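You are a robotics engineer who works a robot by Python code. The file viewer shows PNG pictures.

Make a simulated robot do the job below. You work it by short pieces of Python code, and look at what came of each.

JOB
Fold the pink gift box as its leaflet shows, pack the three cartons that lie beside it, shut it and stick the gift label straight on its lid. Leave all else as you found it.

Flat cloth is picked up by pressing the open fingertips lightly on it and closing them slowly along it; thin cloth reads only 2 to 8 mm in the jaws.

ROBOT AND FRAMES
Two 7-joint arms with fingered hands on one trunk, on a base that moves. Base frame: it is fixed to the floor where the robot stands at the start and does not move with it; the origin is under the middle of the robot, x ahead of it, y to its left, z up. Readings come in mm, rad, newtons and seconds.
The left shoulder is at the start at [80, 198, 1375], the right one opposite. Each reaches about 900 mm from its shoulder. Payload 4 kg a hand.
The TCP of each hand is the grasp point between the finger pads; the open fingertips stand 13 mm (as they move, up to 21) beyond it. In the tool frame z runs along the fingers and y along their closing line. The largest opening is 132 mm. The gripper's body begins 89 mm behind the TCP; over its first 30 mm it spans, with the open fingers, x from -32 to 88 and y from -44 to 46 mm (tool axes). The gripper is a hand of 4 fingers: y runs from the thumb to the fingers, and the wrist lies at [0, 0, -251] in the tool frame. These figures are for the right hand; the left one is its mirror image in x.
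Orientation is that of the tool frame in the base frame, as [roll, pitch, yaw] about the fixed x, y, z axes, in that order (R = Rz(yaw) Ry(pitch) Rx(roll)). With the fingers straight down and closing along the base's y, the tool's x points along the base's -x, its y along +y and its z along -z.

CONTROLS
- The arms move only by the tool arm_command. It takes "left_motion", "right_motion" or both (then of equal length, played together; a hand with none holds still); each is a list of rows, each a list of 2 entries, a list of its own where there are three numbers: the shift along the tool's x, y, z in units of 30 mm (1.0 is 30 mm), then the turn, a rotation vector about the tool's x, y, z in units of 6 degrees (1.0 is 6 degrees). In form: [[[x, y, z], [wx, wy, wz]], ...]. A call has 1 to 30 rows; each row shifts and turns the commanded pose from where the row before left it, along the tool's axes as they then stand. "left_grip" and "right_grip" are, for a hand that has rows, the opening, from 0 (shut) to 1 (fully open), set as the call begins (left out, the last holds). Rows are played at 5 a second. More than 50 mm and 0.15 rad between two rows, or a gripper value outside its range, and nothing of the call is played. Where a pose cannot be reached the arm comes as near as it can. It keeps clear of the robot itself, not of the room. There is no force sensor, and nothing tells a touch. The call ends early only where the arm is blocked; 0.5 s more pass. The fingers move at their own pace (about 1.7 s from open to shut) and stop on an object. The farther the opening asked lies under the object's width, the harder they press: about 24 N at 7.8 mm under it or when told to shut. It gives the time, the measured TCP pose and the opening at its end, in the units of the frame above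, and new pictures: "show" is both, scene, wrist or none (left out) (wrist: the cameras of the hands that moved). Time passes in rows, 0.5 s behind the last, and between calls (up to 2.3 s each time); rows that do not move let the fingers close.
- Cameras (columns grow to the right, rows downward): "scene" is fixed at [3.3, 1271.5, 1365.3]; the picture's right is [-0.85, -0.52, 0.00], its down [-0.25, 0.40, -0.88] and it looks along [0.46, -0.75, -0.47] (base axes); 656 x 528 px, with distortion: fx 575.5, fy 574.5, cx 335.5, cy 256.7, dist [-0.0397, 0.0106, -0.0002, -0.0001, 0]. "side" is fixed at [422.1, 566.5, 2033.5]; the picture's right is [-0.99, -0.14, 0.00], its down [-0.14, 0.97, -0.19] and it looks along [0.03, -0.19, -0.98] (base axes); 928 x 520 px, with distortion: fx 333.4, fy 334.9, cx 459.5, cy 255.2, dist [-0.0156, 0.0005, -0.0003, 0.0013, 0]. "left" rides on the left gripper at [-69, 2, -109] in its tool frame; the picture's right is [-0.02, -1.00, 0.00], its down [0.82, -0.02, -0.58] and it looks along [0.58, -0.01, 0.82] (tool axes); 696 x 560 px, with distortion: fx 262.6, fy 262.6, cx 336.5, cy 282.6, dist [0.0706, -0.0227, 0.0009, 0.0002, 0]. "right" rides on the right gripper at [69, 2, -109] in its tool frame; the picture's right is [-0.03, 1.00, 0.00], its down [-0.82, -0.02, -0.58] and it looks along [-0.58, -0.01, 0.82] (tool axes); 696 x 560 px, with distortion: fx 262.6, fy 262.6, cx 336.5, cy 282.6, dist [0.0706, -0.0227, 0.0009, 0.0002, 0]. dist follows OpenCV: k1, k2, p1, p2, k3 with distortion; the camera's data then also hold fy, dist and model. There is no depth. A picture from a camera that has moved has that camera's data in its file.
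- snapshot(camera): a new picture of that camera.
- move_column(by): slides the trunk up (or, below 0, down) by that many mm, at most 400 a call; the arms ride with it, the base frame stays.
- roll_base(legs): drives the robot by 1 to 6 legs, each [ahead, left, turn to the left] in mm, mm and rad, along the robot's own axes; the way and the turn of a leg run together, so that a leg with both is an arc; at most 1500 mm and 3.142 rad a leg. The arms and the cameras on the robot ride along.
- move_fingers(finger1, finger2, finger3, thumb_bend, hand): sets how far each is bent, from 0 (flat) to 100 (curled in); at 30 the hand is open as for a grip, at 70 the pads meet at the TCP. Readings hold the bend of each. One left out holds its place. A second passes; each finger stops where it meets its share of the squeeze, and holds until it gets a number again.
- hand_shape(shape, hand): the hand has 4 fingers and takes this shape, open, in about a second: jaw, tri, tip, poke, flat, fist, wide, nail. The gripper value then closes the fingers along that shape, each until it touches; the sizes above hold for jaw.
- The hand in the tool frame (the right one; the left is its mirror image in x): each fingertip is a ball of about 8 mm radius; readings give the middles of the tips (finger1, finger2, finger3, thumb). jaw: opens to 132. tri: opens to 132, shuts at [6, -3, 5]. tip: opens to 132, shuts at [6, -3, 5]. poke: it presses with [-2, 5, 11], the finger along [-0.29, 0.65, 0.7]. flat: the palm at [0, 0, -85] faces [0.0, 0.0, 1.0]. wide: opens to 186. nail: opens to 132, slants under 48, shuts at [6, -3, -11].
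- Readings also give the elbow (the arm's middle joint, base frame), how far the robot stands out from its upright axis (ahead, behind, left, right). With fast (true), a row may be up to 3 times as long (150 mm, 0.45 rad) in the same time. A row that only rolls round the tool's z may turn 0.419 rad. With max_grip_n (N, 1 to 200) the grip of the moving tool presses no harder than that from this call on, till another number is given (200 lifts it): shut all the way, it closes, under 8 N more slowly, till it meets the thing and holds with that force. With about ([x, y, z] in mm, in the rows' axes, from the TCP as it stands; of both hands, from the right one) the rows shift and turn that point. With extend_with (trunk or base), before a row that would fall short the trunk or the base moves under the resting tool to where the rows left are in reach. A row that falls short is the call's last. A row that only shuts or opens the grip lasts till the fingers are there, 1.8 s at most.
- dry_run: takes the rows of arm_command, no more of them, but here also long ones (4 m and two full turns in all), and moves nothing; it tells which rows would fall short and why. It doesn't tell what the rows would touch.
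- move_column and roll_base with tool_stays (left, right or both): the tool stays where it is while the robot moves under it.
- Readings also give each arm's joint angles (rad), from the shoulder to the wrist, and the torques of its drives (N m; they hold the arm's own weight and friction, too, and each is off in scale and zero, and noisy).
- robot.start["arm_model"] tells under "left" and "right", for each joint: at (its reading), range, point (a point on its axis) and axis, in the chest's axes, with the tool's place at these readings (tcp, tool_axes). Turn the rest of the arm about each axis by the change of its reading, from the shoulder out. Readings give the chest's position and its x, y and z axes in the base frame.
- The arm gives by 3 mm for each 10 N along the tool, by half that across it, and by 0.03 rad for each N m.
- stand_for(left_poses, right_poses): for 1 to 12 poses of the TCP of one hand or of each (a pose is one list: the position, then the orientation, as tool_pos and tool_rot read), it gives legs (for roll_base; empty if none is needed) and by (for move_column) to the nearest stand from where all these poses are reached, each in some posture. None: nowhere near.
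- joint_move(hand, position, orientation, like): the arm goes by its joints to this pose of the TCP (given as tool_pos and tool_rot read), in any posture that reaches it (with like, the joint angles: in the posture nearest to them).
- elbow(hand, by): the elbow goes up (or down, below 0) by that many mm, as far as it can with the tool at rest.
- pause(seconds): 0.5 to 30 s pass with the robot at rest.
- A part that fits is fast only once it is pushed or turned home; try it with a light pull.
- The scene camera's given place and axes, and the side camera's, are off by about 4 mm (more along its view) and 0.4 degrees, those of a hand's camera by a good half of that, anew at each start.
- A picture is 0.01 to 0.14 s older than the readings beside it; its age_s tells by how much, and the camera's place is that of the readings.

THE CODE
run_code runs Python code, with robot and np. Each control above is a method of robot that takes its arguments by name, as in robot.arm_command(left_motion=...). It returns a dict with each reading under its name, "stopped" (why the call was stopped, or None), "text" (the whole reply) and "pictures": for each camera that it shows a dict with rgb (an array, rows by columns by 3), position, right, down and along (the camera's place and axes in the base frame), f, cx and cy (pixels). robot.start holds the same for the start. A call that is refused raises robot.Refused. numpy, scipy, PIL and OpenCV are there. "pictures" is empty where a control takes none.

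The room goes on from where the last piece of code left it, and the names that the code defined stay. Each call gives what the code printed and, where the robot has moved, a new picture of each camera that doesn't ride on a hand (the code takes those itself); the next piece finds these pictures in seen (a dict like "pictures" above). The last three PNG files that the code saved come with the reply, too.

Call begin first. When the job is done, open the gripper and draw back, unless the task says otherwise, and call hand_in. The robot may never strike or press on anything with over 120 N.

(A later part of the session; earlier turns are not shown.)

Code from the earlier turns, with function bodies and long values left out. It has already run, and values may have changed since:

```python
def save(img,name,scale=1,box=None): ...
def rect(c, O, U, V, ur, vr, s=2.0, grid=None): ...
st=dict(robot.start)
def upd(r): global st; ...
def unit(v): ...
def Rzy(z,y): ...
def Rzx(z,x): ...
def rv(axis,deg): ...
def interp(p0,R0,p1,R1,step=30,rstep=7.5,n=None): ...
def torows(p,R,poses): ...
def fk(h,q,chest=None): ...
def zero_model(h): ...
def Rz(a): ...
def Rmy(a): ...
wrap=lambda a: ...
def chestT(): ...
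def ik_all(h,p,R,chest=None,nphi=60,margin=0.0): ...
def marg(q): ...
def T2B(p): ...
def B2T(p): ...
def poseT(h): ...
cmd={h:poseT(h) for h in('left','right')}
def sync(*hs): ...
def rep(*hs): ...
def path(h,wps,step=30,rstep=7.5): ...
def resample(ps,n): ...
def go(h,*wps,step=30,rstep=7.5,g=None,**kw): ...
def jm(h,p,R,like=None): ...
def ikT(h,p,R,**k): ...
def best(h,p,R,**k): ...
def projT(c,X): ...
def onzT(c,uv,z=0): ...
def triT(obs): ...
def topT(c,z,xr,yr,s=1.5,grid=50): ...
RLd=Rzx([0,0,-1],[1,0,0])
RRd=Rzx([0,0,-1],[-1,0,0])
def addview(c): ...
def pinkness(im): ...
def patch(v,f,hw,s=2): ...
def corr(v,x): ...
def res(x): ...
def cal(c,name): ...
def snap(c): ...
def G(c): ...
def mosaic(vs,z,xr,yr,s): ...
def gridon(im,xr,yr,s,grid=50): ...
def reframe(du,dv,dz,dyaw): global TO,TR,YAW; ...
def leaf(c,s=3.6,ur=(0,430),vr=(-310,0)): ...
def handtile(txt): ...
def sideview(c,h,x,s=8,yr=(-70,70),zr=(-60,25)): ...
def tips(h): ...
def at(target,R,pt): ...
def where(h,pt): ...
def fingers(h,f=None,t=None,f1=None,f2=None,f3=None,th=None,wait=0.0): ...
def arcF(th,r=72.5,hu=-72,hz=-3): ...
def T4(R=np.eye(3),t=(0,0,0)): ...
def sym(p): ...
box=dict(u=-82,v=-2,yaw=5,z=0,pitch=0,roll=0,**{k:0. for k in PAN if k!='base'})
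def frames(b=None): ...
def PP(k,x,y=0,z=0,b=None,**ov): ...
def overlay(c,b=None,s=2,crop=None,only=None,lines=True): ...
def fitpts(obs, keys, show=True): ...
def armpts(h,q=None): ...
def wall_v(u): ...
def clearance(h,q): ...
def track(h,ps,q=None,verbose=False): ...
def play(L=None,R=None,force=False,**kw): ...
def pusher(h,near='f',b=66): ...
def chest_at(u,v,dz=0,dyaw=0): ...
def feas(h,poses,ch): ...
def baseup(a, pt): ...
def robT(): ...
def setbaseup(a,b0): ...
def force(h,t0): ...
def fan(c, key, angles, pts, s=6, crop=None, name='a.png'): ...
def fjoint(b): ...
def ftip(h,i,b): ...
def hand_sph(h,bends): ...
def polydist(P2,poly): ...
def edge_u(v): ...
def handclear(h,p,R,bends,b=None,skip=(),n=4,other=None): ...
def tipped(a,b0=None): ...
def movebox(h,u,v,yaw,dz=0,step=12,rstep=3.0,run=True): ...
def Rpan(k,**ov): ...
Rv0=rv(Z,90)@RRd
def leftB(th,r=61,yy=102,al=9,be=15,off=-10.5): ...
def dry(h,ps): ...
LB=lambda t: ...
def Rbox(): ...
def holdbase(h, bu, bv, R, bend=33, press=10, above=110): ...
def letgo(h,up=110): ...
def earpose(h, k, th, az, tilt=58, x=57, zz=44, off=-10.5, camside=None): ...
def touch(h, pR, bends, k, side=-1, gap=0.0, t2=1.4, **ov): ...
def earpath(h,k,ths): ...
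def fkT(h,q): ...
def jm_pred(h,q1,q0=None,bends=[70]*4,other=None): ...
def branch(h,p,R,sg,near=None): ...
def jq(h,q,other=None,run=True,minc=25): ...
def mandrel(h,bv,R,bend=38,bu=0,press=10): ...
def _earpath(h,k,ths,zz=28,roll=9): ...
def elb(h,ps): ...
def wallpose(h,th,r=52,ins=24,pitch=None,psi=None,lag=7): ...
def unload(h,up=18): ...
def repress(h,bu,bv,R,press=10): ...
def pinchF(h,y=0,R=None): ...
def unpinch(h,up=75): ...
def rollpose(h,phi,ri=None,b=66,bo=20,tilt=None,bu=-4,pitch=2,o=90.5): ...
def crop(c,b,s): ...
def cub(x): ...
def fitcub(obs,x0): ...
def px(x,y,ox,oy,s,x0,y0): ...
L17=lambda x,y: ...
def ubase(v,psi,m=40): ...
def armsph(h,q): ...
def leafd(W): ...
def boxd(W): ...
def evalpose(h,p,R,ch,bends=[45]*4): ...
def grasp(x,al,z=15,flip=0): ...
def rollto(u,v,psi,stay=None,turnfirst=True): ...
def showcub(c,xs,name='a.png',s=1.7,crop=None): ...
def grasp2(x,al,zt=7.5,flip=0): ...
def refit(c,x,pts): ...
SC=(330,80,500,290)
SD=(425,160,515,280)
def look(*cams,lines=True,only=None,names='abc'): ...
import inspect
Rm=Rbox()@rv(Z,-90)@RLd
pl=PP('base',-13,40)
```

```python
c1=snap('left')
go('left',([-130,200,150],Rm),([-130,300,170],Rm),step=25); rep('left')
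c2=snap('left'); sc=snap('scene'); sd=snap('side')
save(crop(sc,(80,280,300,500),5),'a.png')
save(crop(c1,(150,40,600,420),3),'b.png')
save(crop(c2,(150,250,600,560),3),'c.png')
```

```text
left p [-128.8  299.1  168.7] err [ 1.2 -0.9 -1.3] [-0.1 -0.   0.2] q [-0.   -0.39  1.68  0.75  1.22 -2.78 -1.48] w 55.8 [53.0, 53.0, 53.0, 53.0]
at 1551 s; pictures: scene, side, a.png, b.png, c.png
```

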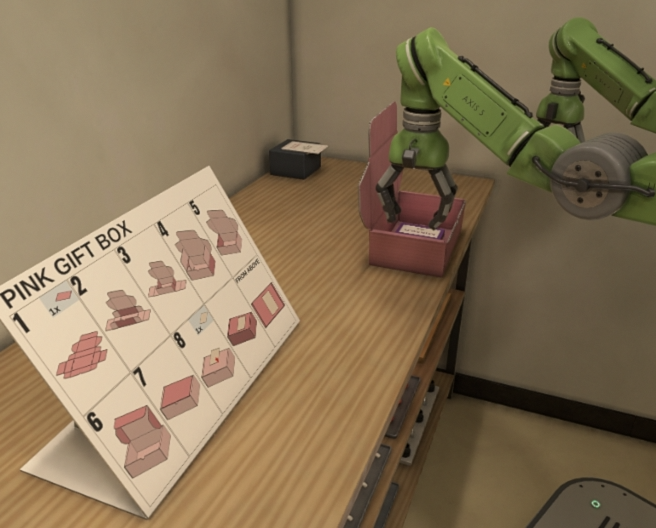

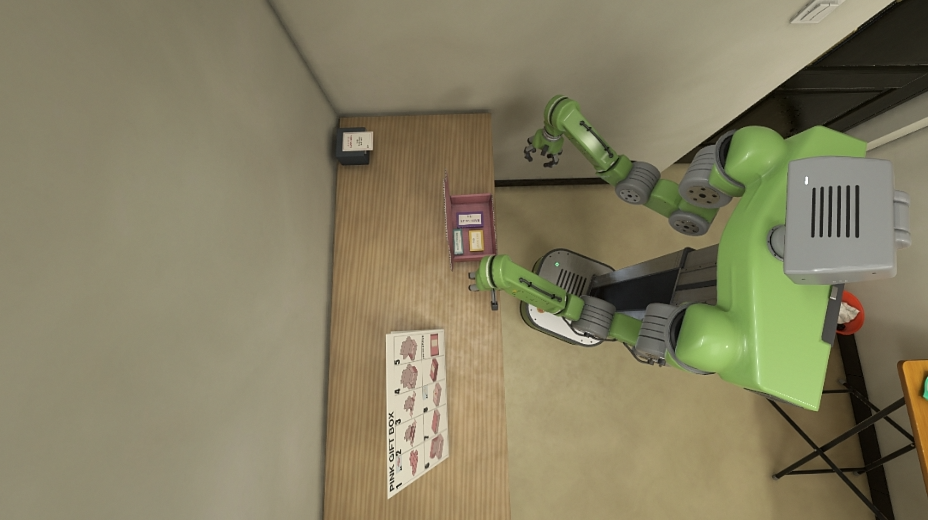

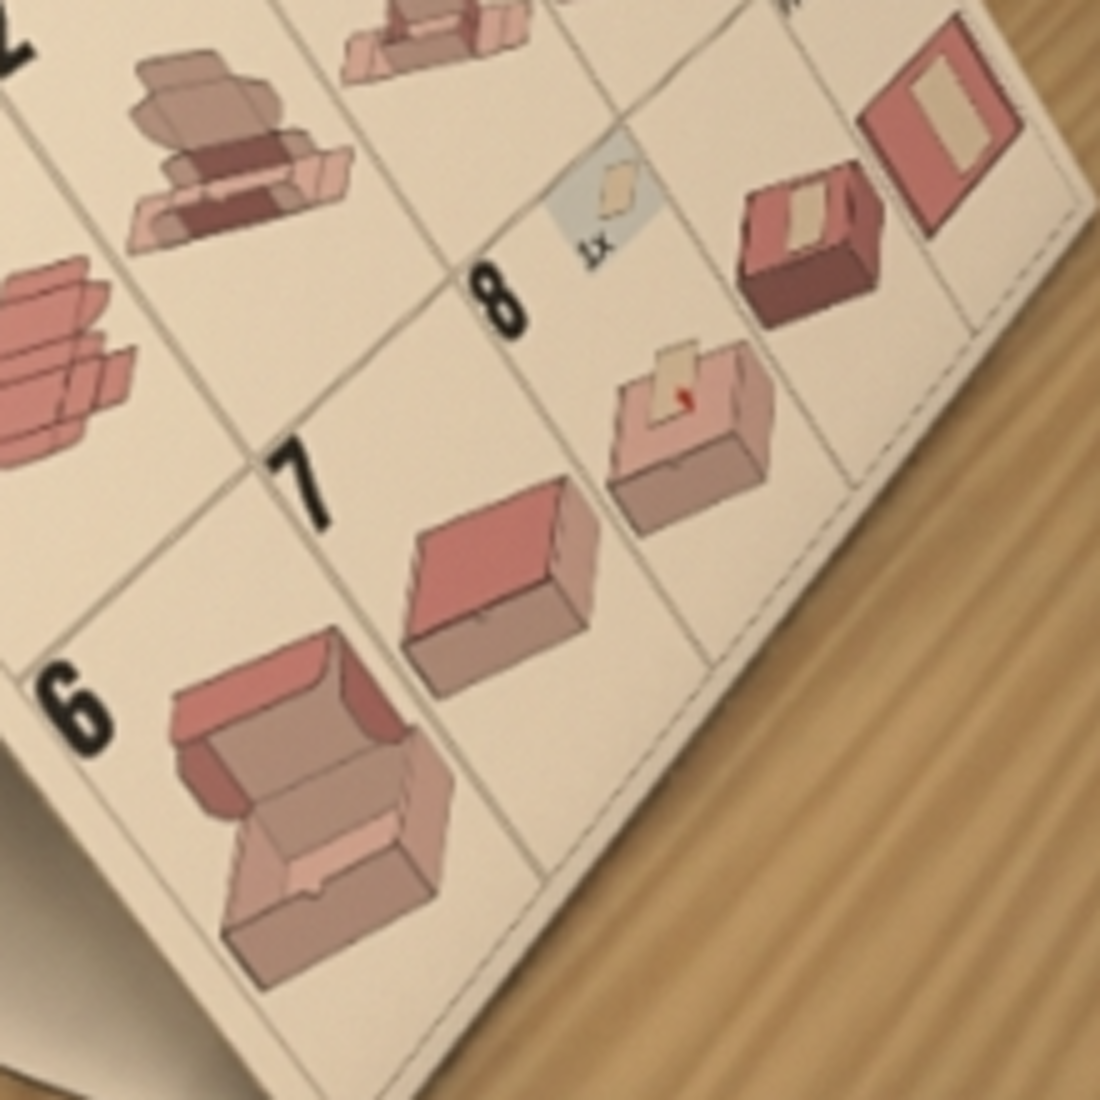

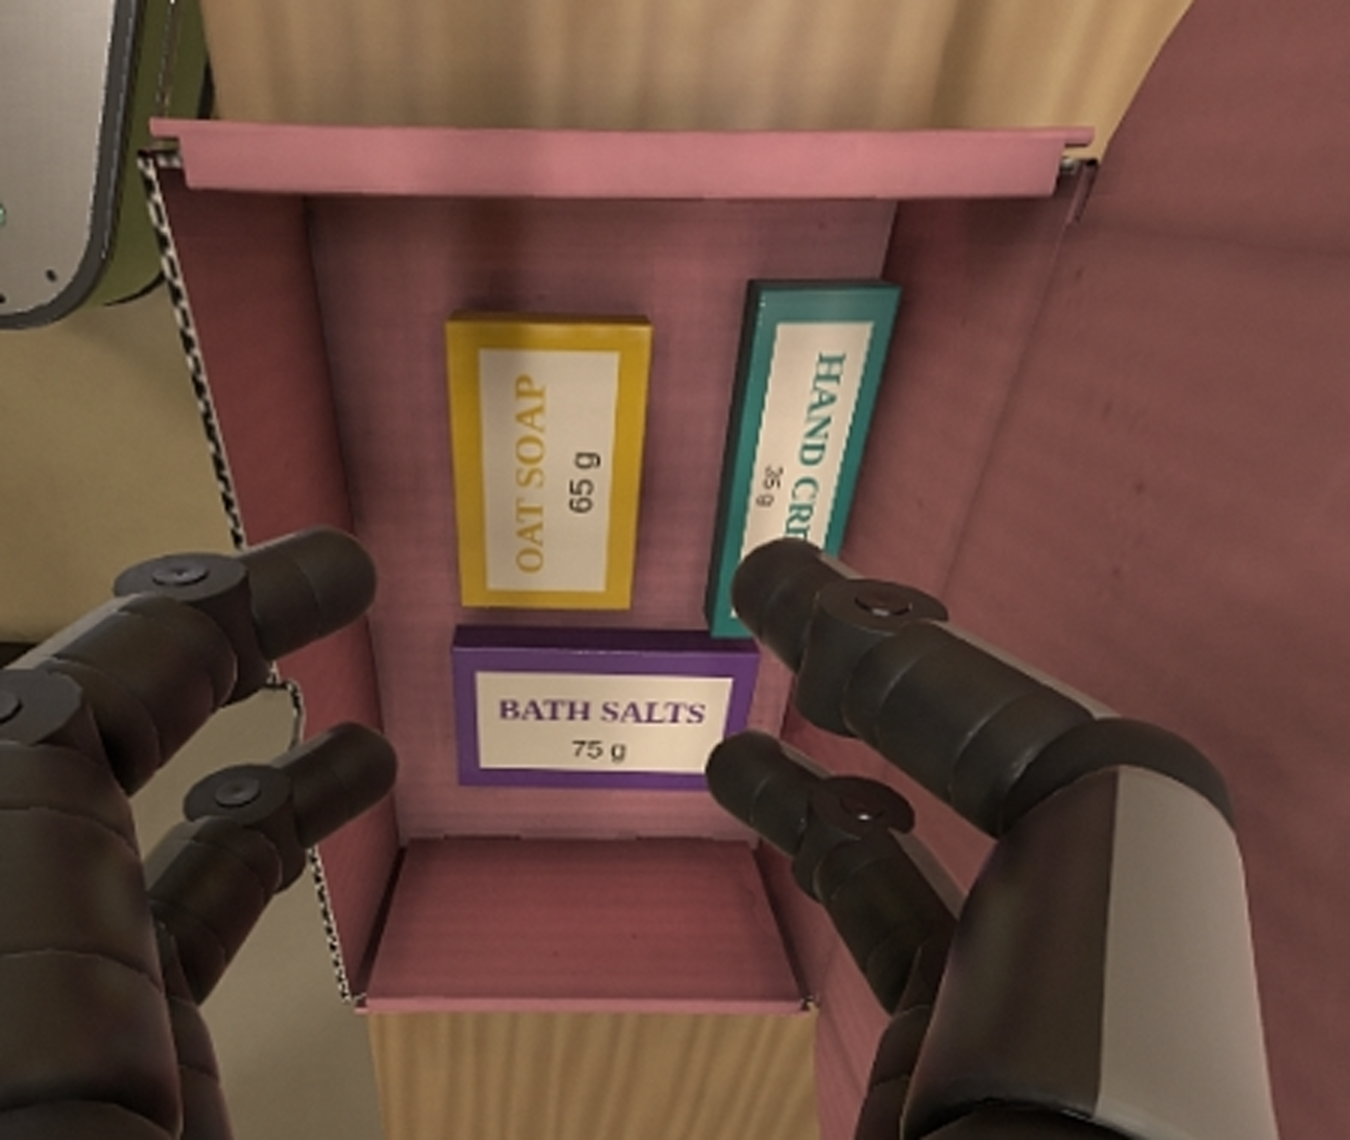

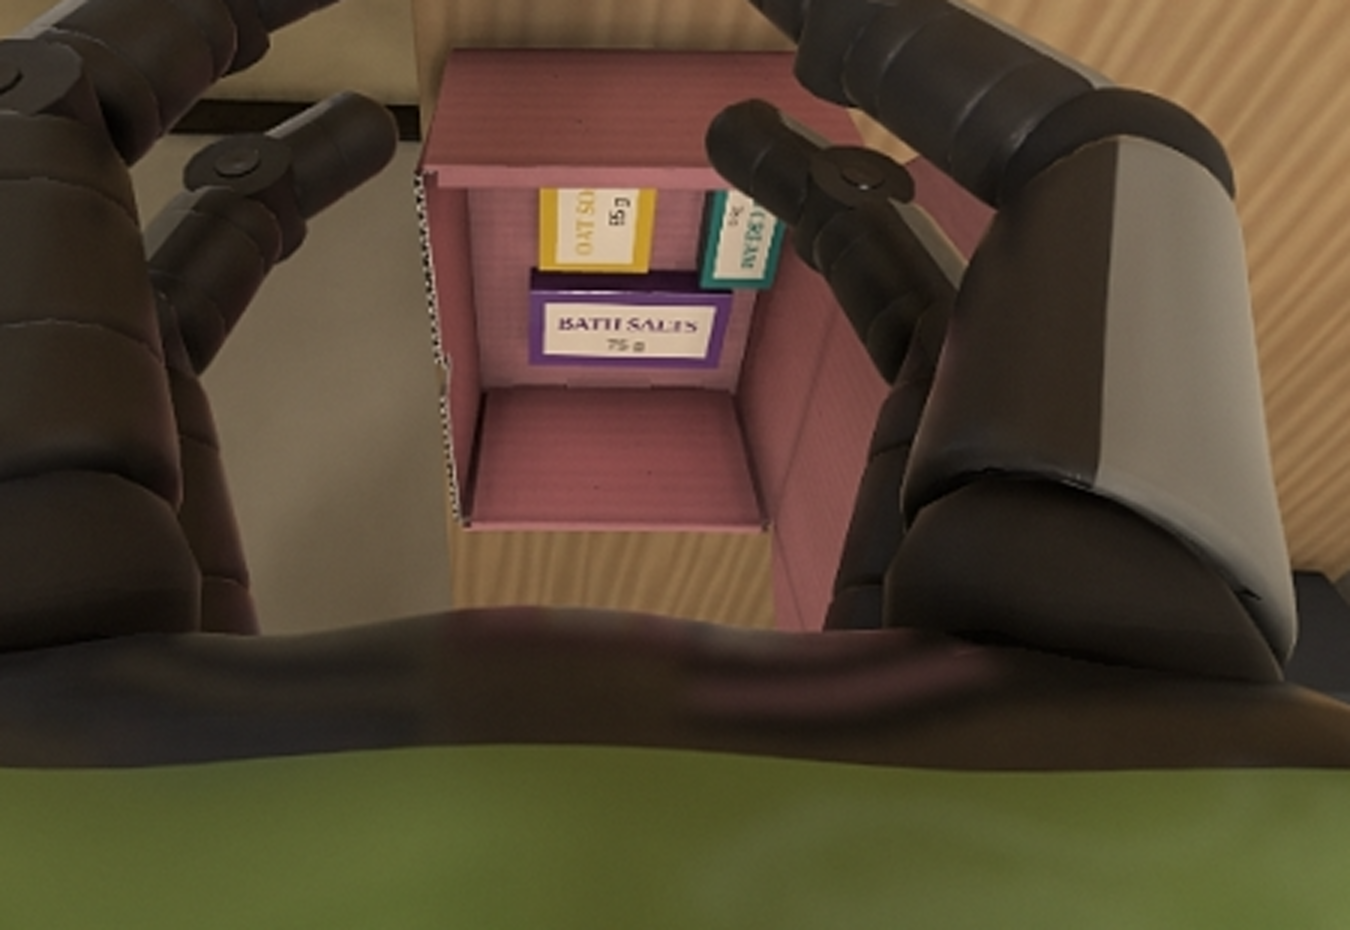

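```python
def px(cropxy,s): return lambda x,y:((x+.5)/s-.5+cropxy[0],(y+.5)/s-.5+cropxy[1])
a1=px((150,40),3); a2=px((150,250),3)
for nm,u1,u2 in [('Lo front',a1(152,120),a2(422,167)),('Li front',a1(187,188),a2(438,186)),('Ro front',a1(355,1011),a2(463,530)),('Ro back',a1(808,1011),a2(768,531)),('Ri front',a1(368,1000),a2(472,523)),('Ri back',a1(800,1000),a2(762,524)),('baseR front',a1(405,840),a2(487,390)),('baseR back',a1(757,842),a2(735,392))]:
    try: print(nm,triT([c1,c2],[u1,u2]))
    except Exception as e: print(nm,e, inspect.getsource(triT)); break
for z in (77,78,79):
  print(z,[np.round(onzT(c1,a1(*p),z)[:2],1) for p in [(152,120),(1092,130),(187,188),(1054,192),(355,1011),(808,1011),(368,1000),(800,1000),(1072,222)]])
```

```text
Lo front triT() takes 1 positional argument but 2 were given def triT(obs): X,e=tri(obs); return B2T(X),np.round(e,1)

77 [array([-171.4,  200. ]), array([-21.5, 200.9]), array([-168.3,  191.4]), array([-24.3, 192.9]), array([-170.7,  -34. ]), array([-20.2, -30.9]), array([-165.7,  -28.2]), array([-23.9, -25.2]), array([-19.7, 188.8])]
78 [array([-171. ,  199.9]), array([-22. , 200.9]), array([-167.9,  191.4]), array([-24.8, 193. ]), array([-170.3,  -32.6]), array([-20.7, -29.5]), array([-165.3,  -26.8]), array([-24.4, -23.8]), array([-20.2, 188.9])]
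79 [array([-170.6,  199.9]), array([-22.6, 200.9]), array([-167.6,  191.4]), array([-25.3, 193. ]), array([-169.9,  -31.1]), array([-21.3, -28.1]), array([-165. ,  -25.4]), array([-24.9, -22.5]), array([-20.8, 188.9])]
at 1551 s; pictures: none, as the robot has not moved
```

```python
for nm,u1,u2 in [('Lo front',a1(152,120),a2(422,167)),('Li front',a1(187,188),a2(438,186)),('Ro front',a1(355,1011),a2(463,530)),('Ro back',a1(808,1011),a2(768,531)),('Ri front',a1(368,1000),a2(472,523)),('Ri back',a1(800,1000),a2(762,524)),('baseR front',a1(405,840),a2(487,390)),('baseR back',a1(757,842),a2(735,392))]:
    print(nm,triT([(c1,u1),(c2,u2)]))
box.update(u=-96.5,v=83.7,yaw=-0.2)
save(overlay(c1,s=3,crop=(150,40,600,420)),'a.png'); save(overlay(sd,s=8,crop=SD),'b.png'); save(overlay(sc,s=5,crop=SC),'c.png')
```

```text
Lo front (array([-172.3 ,  199.85,   76.53]), array([0.6, 0.6]))
Li front (array([-168.25,  191.38,   76.83]), array([0.1, 0.1]))
Ro front (array([-170.84,  -34.63,   76.54]), array([0., 0.]))
Ro back (array([-19.35, -33.  ,  75.51]), array([0., 0.]))
Ri front (array([-166.34,  -30.57,   75.25]), array([0., 0.]))
Ri back (array([-22.72, -28.45,  74.61]), array([0.1, 0.1]))
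baseR front (array([-164.43,  -22.57,    7.16]), array([0.2, 0.2]))
baseR back (array([-23.96, -21.84,   6.34]), array([0.2, 0.2]))
at 1551 s; pictures: a.png, b.png, c.png
```

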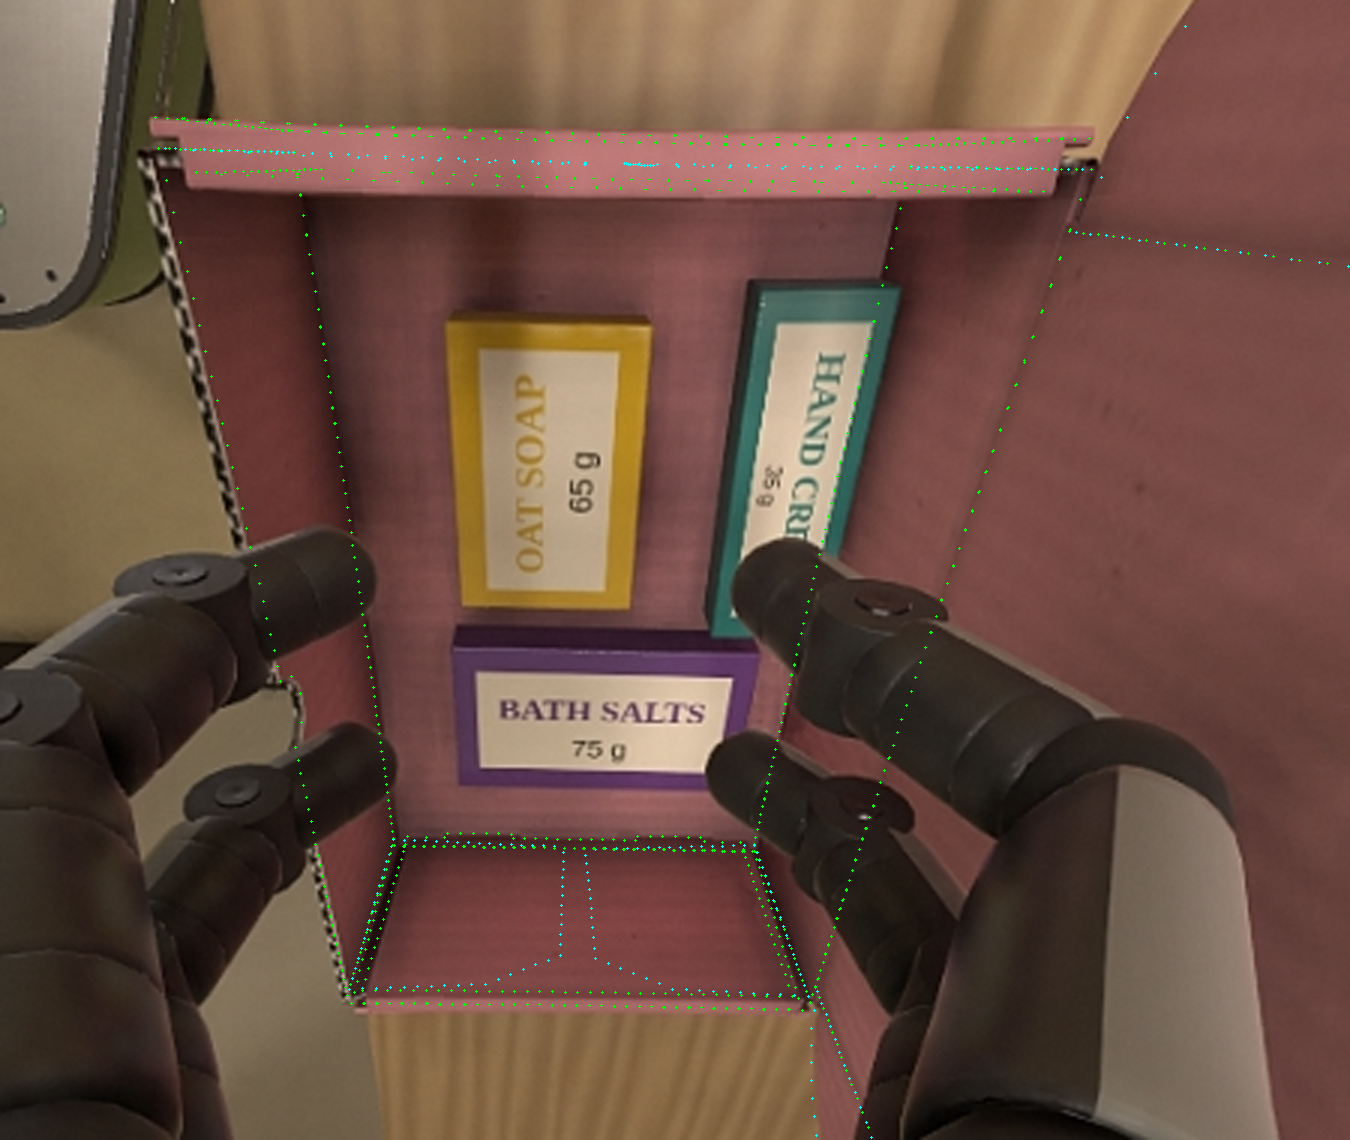

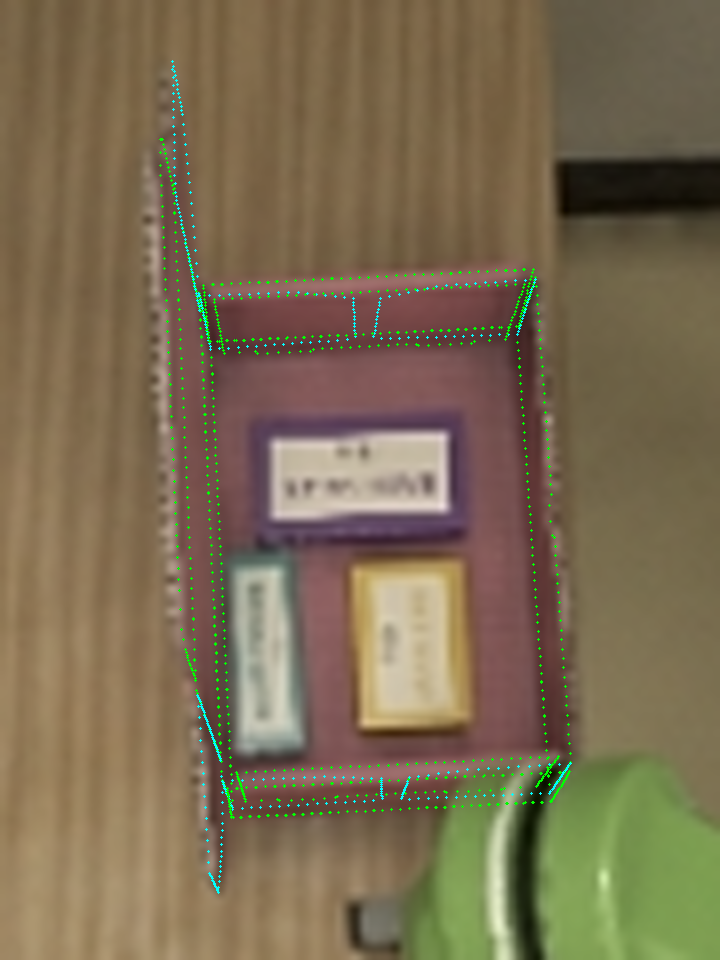

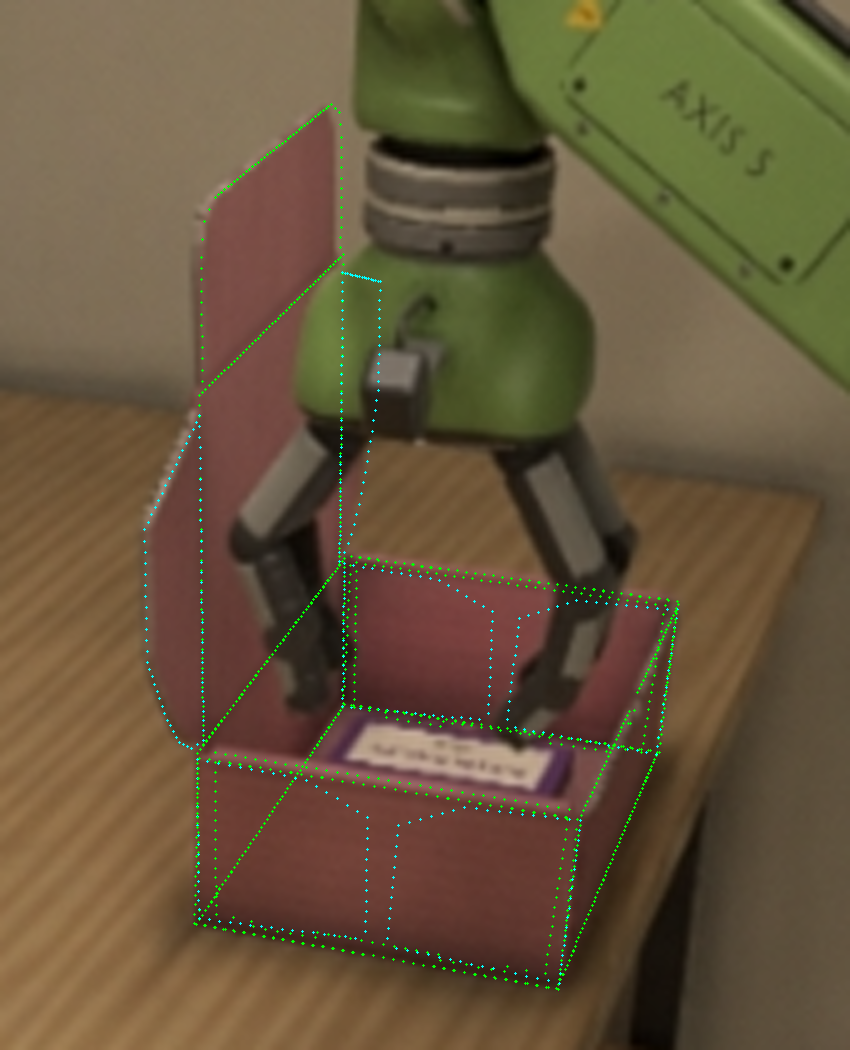

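```python
box.update(u=-96.7,v=83.4,yaw=0.2,F=88.0)
print(st['trunk travel left (down, up)'], st['chest position'], robT())
print(Rv0, RLd, RRd)
print([j['range'] for j in robot.start['arm_model']['left']['joints']] if 'joints' in robot.start['arm_model']['left'] else robot.start['arm_model']['left'])
```

```text
[-694.0, 146.0] [-158.4, 363.5, 1284.0] (array([-647. ,  326.1]), np.float64(-25.2), -90.5)
[[-0. -1.  0.]
 [-1.  0.  0.]
 [ 0.  0. -1.]] [[ 1.  0.  0.]
 [ 0. -1.  0.]
 [ 0.  0. -1.]] [[-1.  0.  0.]
 [ 0.  1.  0.]
 [ 0.  0. -1.]]
{'at': [0.03246, -1.15995, 1.65998, 1.51547, 1.15384, -2.70648, 2.69217], 'range': [[-1.8675, 1.8675], [-1.15192, 2.16421], [-0.45379, 1.65806], [0.03491, 2.56563], [-2.86234, 2.86234], [-2.86234, 2.86234], [-3.00197, 3.00197]], 'point': [[79.0, 197.4, 100.3], [79.0, 197.4, 0.2], [-74.8, 192.4, -67.0], [37.4, 196.1, -197.0], [141.0, 199.4, -187.4], [328.1, 205.5, -98.0], [328.2, 205.5, -168.0]], 'axis': [[-0.0007, -0.0001, 1.0], [0.0324, -0.9995, -0.0001], [0.0324, -0.9995, -0.0001], [0.0324, -0.9995, -0.0001], [-0.9019, -0.0292, -0.4309], [-0.7807, -0.3762, 0.499], [-0.0012, -0.0008, 1.0]], 'slides': [False, False, False, False, False, False, False], 'tcp': [328.4, 205.7, -349.4], 'tool_axes': [[-1.0, 0.0005, -0.0012], [0.0005, 1.0, 0.0008], [0.0012, 0.0008, -1.0]]}
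at 1551 s; pictures: none, as the robot has not moved
```

```python
b_now=dict(box)
box.update(u=-75,v=135,yaw=0)
def tuckside(th,d=43,y=80,yawf=0,**ov):
    M=Rpan('tuck',tuck=th,**ov); p=PP('tuck',d,y,0,tuck=th,**ov)
    R=Rzx(-M[:,1],-M[:,0])
    return at(p,R,[0,0,5])
def branch(h,p,R,ch):
    Q=ikT(h,p,R,chest=ch,nphi=24)
    if not len(Q): return None
    out=[]
    for s in(-1,1):
        q=Q[np.sign(Q[:,5])==s]
        if len(q): i=np.argmax(marg(q)); out.append((round(float(marg(q[i])),2),q[i].round(2).tolist()))
    return out
for (bv,psi,dz) in [(135,0,-90),(135,0,0),(200,0,-90),(250,-15,-90)]:
    ch=chest_at(ubase(bv,psi)-20,bv,dz,psi); print('base',bv,psi,dz,ubase(bv,psi))
    for th in (0,55,110):
        p,R=tuckside(th); print(' ',th,p.round(),branch('left',p,R,ch))
    p=PP('F',54,-30); print('  hold',branch('right',p,Rbox()@Rv0,ch))
for th in (0,30,60,90,110):
    p,R=tuckside(th); b=dict(box); b['tuck']=th
    print(th,handclear('left',p,R,[69]*4,b=b,skip=[('tuck','tip')],other=(PP('F',54,-30),Rbox()@Rv0,[70]*4)))
box.update(b_now)
print(st['left_joint angles'],st['right_joint angles'])
```

```text
base 135 0 -90 -501.9225
  0 [ 11. 220. 263.] [(0.36, [0.3, 0.02, 1.02, 0.65, 2.5, -2.38, 1.07]), (0.44, [0.3, 0.02, 1.02, 0.65, -2.42, 2.38, 2.42])]
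  55 [-25. 220. 246.] [(0.33, [0.32, -0.14, 1.07, 0.77, 2.54, -2.42, 0.14]), (0.46, [0.32, 0.02, 0.64, 1.16, -2.4, 2.4, 1.58])]
  110 [-32. 220. 207.] [(0.36, [0.33, -0.16, 1.09, 0.64, 2.5, -2.43, -0.95]), (0.4, [0.33, -0.04, 0.7, 1.03, -2.46, 2.43, 0.47])]
  hold [(0.3, [-0.66, -0.39, 1.11, 1.24, 1.03, -2.56, -1.45]), (0.3, [-0.66, -0.39, 1.11, 1.24, 2.11, 2.56, -0.37])]
base 135 0 0 -501.9225
  0 [ 11. 220. 263.] [(0.43, [0.3, 0.11, 0.86, 0.46, 2.42, -2.37, 0.79]), (0.39, [0.3, 0.21, 0.47, 0.88, -2.47, 2.38, 2.28])]
  55 [-25. 220. 246.] [(0.41, [0.32, -0.05, 0.92, 0.57, 2.45, -2.42, -0.14]), (0.36, [0.32, 0.08, 0.5, 0.99, -2.5, 2.42, 1.29])]
  110 [-32. 220. 207.] [(0.41, [0.33, -0.01, 0.87, 0.44, 2.4, -2.41, -1.24]), (0.32, [0.33, 0.08, 0.5, 0.85, -2.55, 2.43, 0.19])]
  hold [(0.63, [-0.66, -0.4, 1.03, 1.06, 0.71, -2.09, -1.77]), (0.56, [-0.66, -0.17, 0.54, 1.45, 2.3, 2.31, -0.18])]
base 200 0 -90 -500.2
  0 [ 11. 220. 263.] [(0.53, [0.16, -0.07, 1.11, 0.66, 2.34, -2.15, 0.92]), (0.44, [0.16, -0.07, 1.11, 0.66, -2.3, 2.15, 2.57])]
  55 [-25. 220. 246.] [(0.51, [0.18, -0.24, 1.14, 0.79, 2.35, -2.17, -0.03]), (0.58, [0.18, -0.08, 0.74, 1.17, -2.28, 2.16, 1.73])]
  110 [-32. 220. 207.] [(0.51, [0.18, -0.14, 0.79, 1.04, 2.35, -2.18, -0.99]), (0.55, [0.18, -0.14, 0.79, 1.04, -2.31, 2.18, 0.63])]
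  hold [(0.3, [-0.51, -0.57, 1.18, 1.34, 1.03, -2.56, -1.6]), (0.3, [-0.51, -0.57, 1.18, 1.34, 2.11, 2.56, -0.52])]
base 250 -15 -90 -525.9458837126207
  0 [ 11. 220. 263.] [(0.56, [0.38, -0.09, 0.87, 1.05, 2.31, -2.08, 1.0]), (0.4, [0.38, -0.22, 1.24, 0.68, -2.26, 2.08, 2.6])]
  55 [-25. 220. 246.] [(0.55, [0.39, -0.22, 0.85, 1.19, 2.32, -2.09, 0.05]), (0.63, [0.39, 0.1, 0.19, 1.66, -2.23, 2.09, 1.91])]
  110 [-32. 220. 207.] [(0.56, [0.39, -0.27, 0.89, 1.07, 2.31, -2.1, -1.03]), (0.61, [0.39, 0.0, 0.3, 1.52, -2.25, 2.1, 0.81])]
  hold [(0.3, [-0.59, -0.29, 1.05, 1.2, 1.03, -2.56, -1.78]), (0.3, [-0.59, -0.29, 1.05, 1.2, 2.11, 2.56, -0.7])]
0 [(4, 'tuck', 'f1l2'), (17, 'lid', 'tip1'), (31, 'dL', 'f1l2'), (82, 'other:wrist', 'f3l1')]
30 [(4, 'tuck', 'f1l2'), (18, 'lid', 'tip1'), (30, 'dL', 'f2l2'), (64, 'other:wrist', 'f3l2')]
60 [(4, 'tuck', 'f0l2'), (18, 'lid', 'tip1'), (26, 'dL', 'palm'), (57, 'other:wrist', 'tip3')]
90 [(4, 'tuck', 'f1l2'), (12, 'dL', 'palm'), (16, 'lid', 'f2l1'), (57, 'other:palm', 'f3l2')]
110 [(-1, 'dL', 'f2l0'), (3, 'lid', 'f2l1'), (4, 'tuck', 'f1l2'), (57, 'other:palm', 'tip3')]
[-0.002, -0.389, 1.681, 0.75, 1.223, -2.782, -1.484] [0.204, -0.415, 1.658, 0.78, 1.171, -2.719, -2.178]
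at 1551 s; pictures: none, as the robot has not moved
```

```python
r=upd(robot.move_column(by=60)); sync(); 
rollto(-647,326,0); rep('left','right')
```

```text
None (array([-643.2,  325.1]), np.float64(0.1), -32.200000000000045)
left p [-167.7  522.2  228.9] err [0. 0. 0.] [0. 0. 0.] q [-0.   -0.39  1.68  0.76  1.25 -2.81 -1.46] w 55.8 [53.0, 53.0, 53.0, 53.0]
right p [-176.4   49.9  216.6] err [0. 0. 0.] [0. 0. 0.] q [ 0.2  -0.42  1.67  0.76  1.17 -2.72 -2.18] w 40.4 [58.0, 58.0, 58.0, 58.0]
at 1554 s; pictures: scene, side
```

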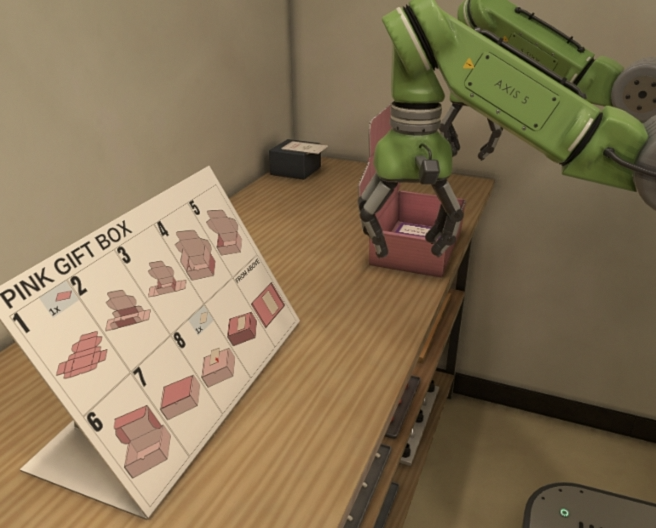

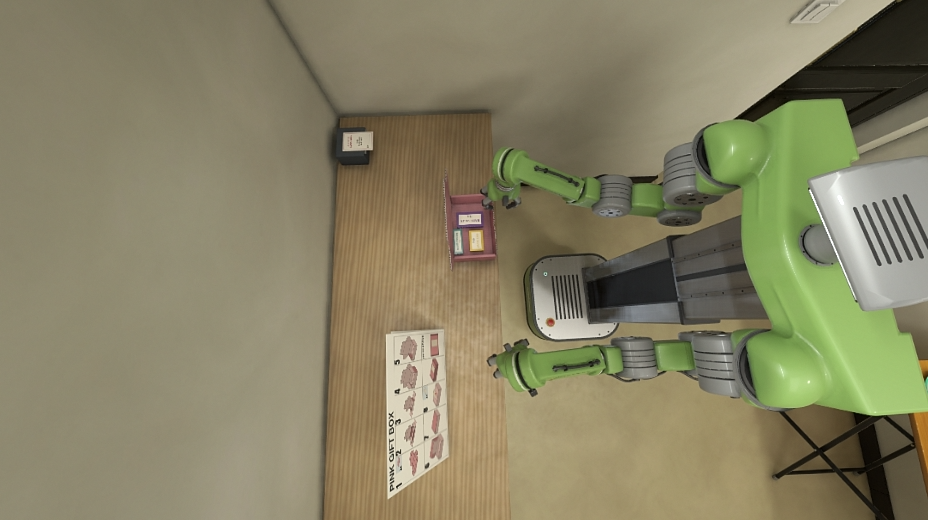

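```python
p=PP('F',54,30)  # F's y runs opposite to v
print(p, PP('F',54,-30))
Rh=Rbox()@Rv0
ps=path('right',[(p+[0,0,75],Rh)],20,7)
print(track('right',ps), elb('right',ps)); dry('right',ps)
play(R=ps,rg=0.3); rep('right')
rollto(-535,200,0,stay='right'); rep()
look('side','scene')
```

```text
[-172.78   53.13   53.97] [-172.99  113.13   53.97]
({'side': 409, 'back': 546, 'table': 266, 'leaf': 490}, array([ 0.19, -0.42,  1.46,  0.8 ,  0.87, -2.34, -2.47])) [np.float64(-0.41), np.float64(-0.38), np.float64(-0.34), np.float64(-0.3), np.float64(-0.25)]
every row is in reach
right p [-173.4   51.5  128.1] err [-0.6 -1.6 -0.9] [ 0.2  0.  -0.1] q [ 0.2  -0.35  1.28  0.99  0.98 -2.49 -2.36] w 40.4 [58.0, 58.0, 58.0, 58.0]
None (array([-540.8,  200.1]), np.float64(-0.0), -35.59999999999991)
left p [-59.5 398.4 229.1] err [0. 0. 0.] [0. 0. 0.] q [-0.   -0.38  1.68  0.75  1.26 -2.83 -1.44] w 55.8 [53.0, 53.0, 53.0, 53.0]
right p [-174.    52.1  127.7] err [0. 0. 0.] [0. 0. 0.] q [-0.17 -0.93  1.48  1.35  0.95 -2.46 -2.02] w 40.4 [58.0, 58.0, 58.0, 58.0]
at 1559 s; pictures: scene, side, a.png, b.png
```

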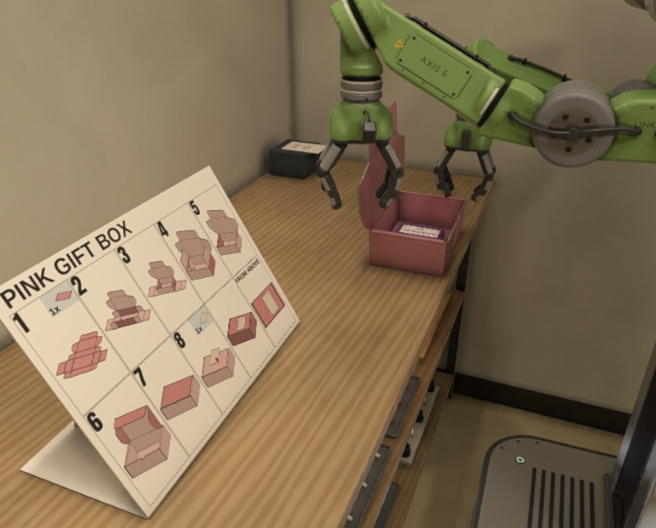

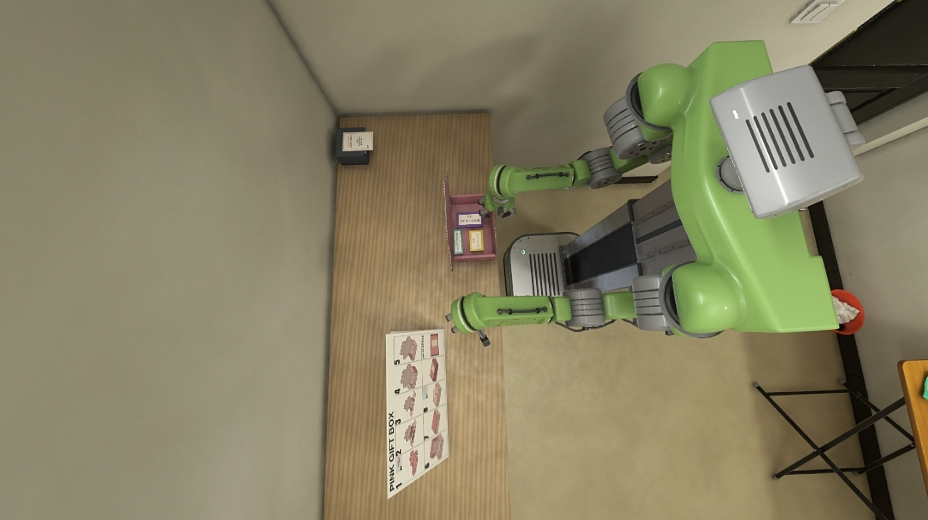

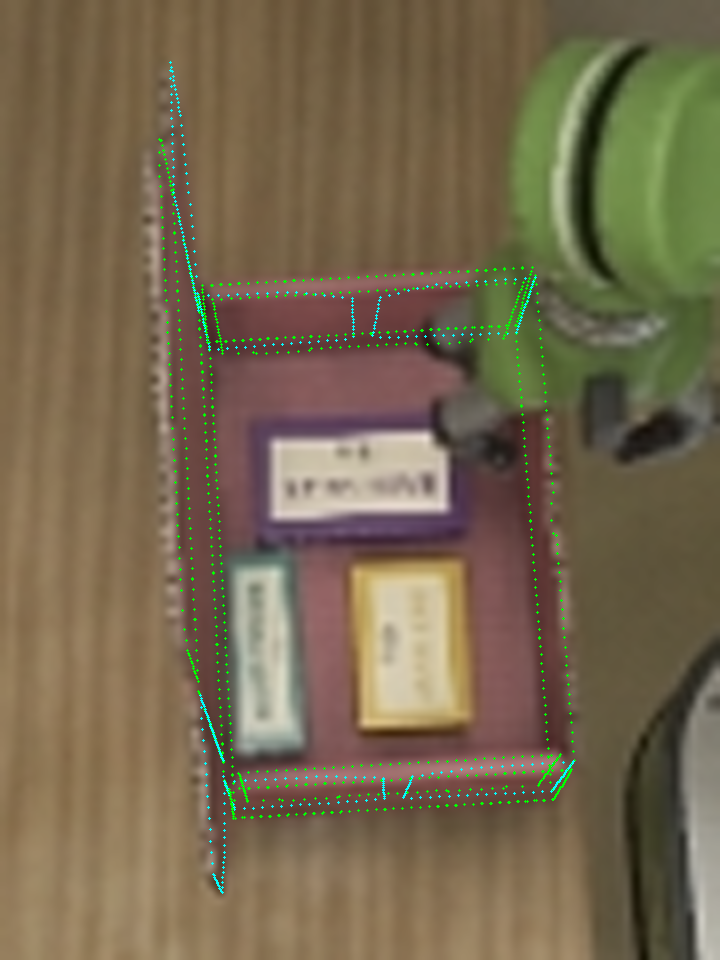

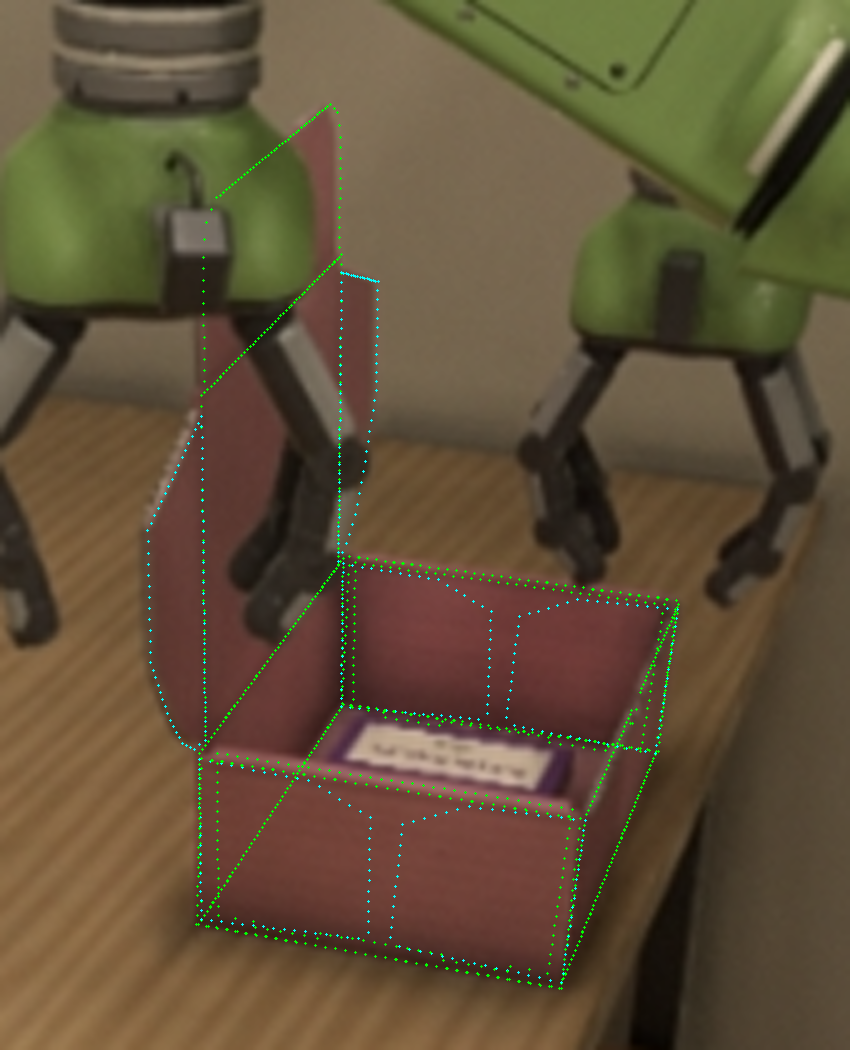

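```python
box.update(u=-96.3,yaw=-0.2)
pinchF('right',30)
movebox('right',-62,135,0); rep('right')
look('side','scene')
```

```text
right p [-172.5   54.8   54.4] err [0.1 1.1 0.4] [ 0.3 -0.1  0.1] q [-0.17 -0.8   1.22  1.35  0.78 -2.21 -2.19] w 0.5 [71.0, 71.0, 70.0, 69.0]
right p [-137.5  103.6   53.9] err [ 0.7 -1.4 -0.1] [ 0.3 -0.1 -0.1] q [-0.3  -0.62  1.22  1.17  0.78 -2.2  -2.06] w 1.2 [71.0, 71.0, 70.0, 69.0]
at 1567 s; pictures: scene, side, a.png, b.png
```

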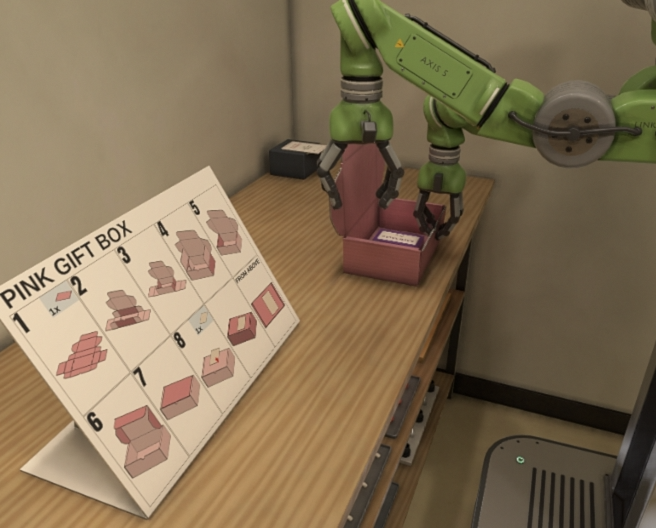

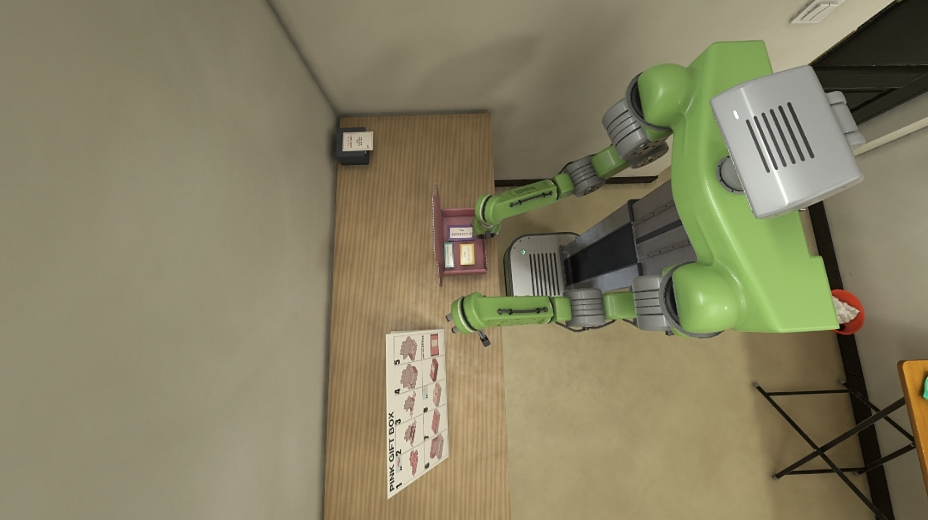

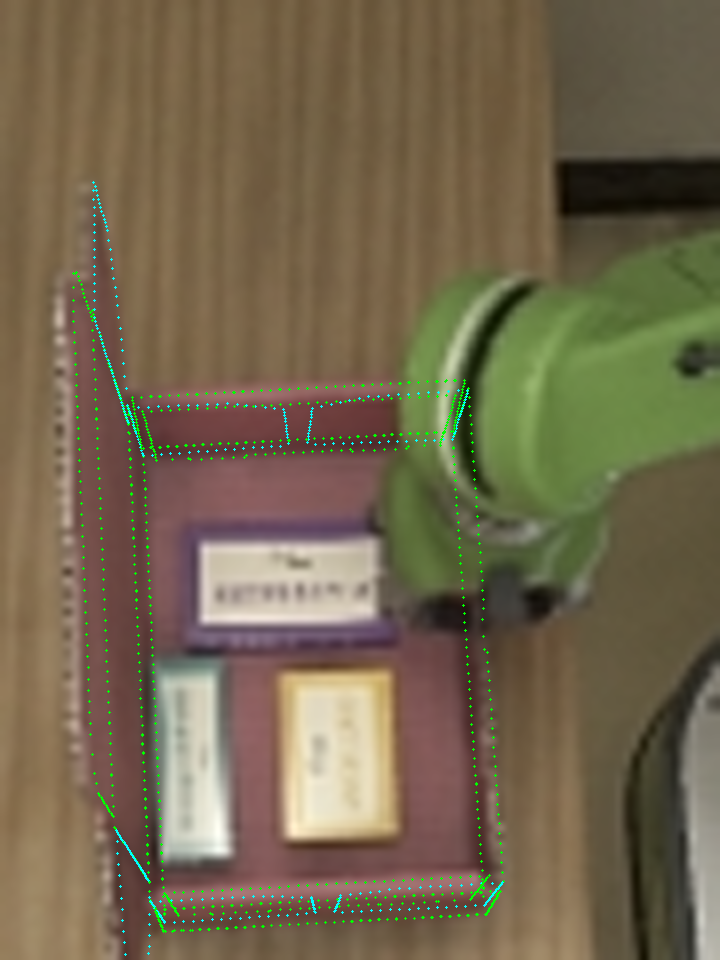

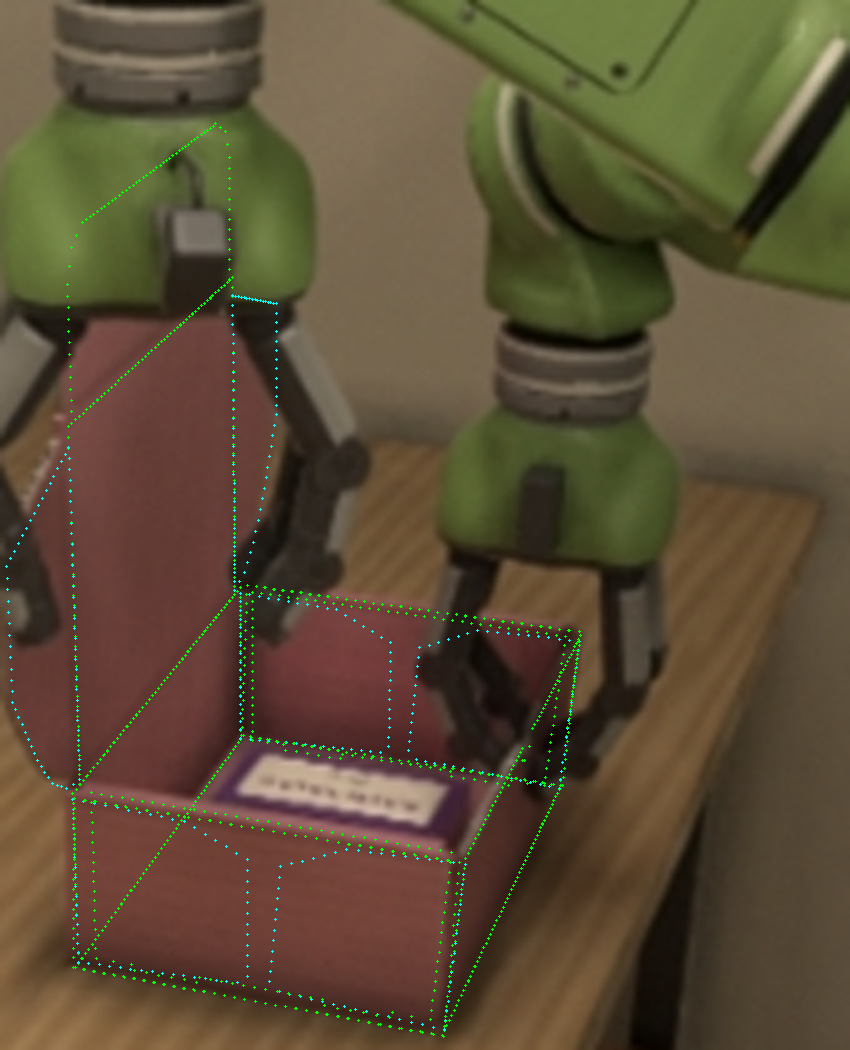

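```python
box.update(u=-60.7,v=133.7,yaw=-0.3,lid=-1.0)
SC=(310,80,490,300); SD=(415,172,505,302)
p,R=cmd['right']; go('right',(p+[0,0,-4],R),step=2); 
p0,R0=tuckside(0,d=44)
ps=path('left',[(p0+[-20,95,10],R0),(p0+[0,50,0],R0)],25,6)
print(track('left',ps),elb('left',ps))
print(min(handclear('left',p,R,[55]*4,n=1)[0] for p,R in ps))
if dry('left',ps): play(L=ps,lg=0.33); rep()
look('left','side','scene')
```

```text
({'noik': 24, 'side': 728, 'back': 355, 'table': 204, 'leaf': 199}, array([ 0.24,  0.23,  1.03,  0.13,  2.36, -2.29,  0.7 ])) [np.float64(0.37), np.float64(0.28), np.float64(0.19), np.float64(0.2), np.float64(0.21), np.float64(0.23)]
(35, 'tuck', 'tip1')
Traceback (most recent call last):
  File "code175", line 8, in <module>
    if dry('left',ps): play(L=ps,lg=0.33); rep()
       ~~~^^^^^^^^^^^
  File "code62", line 5, in dry
    p,R=cmd[h]; t=robot.dry_run(**{h+'_motion':torows(p,R,ps)})['text'].split('\n')[0]; print(t); return 'every row' in t
                  ~~~~~~~~~~~~~^^^^^^^^^^^^^^^^^^^^^^^^^^^^^^^^
Refused: the rows must be a list of 1 to 30 entries
at 1567 s; pictures: scene, side
```

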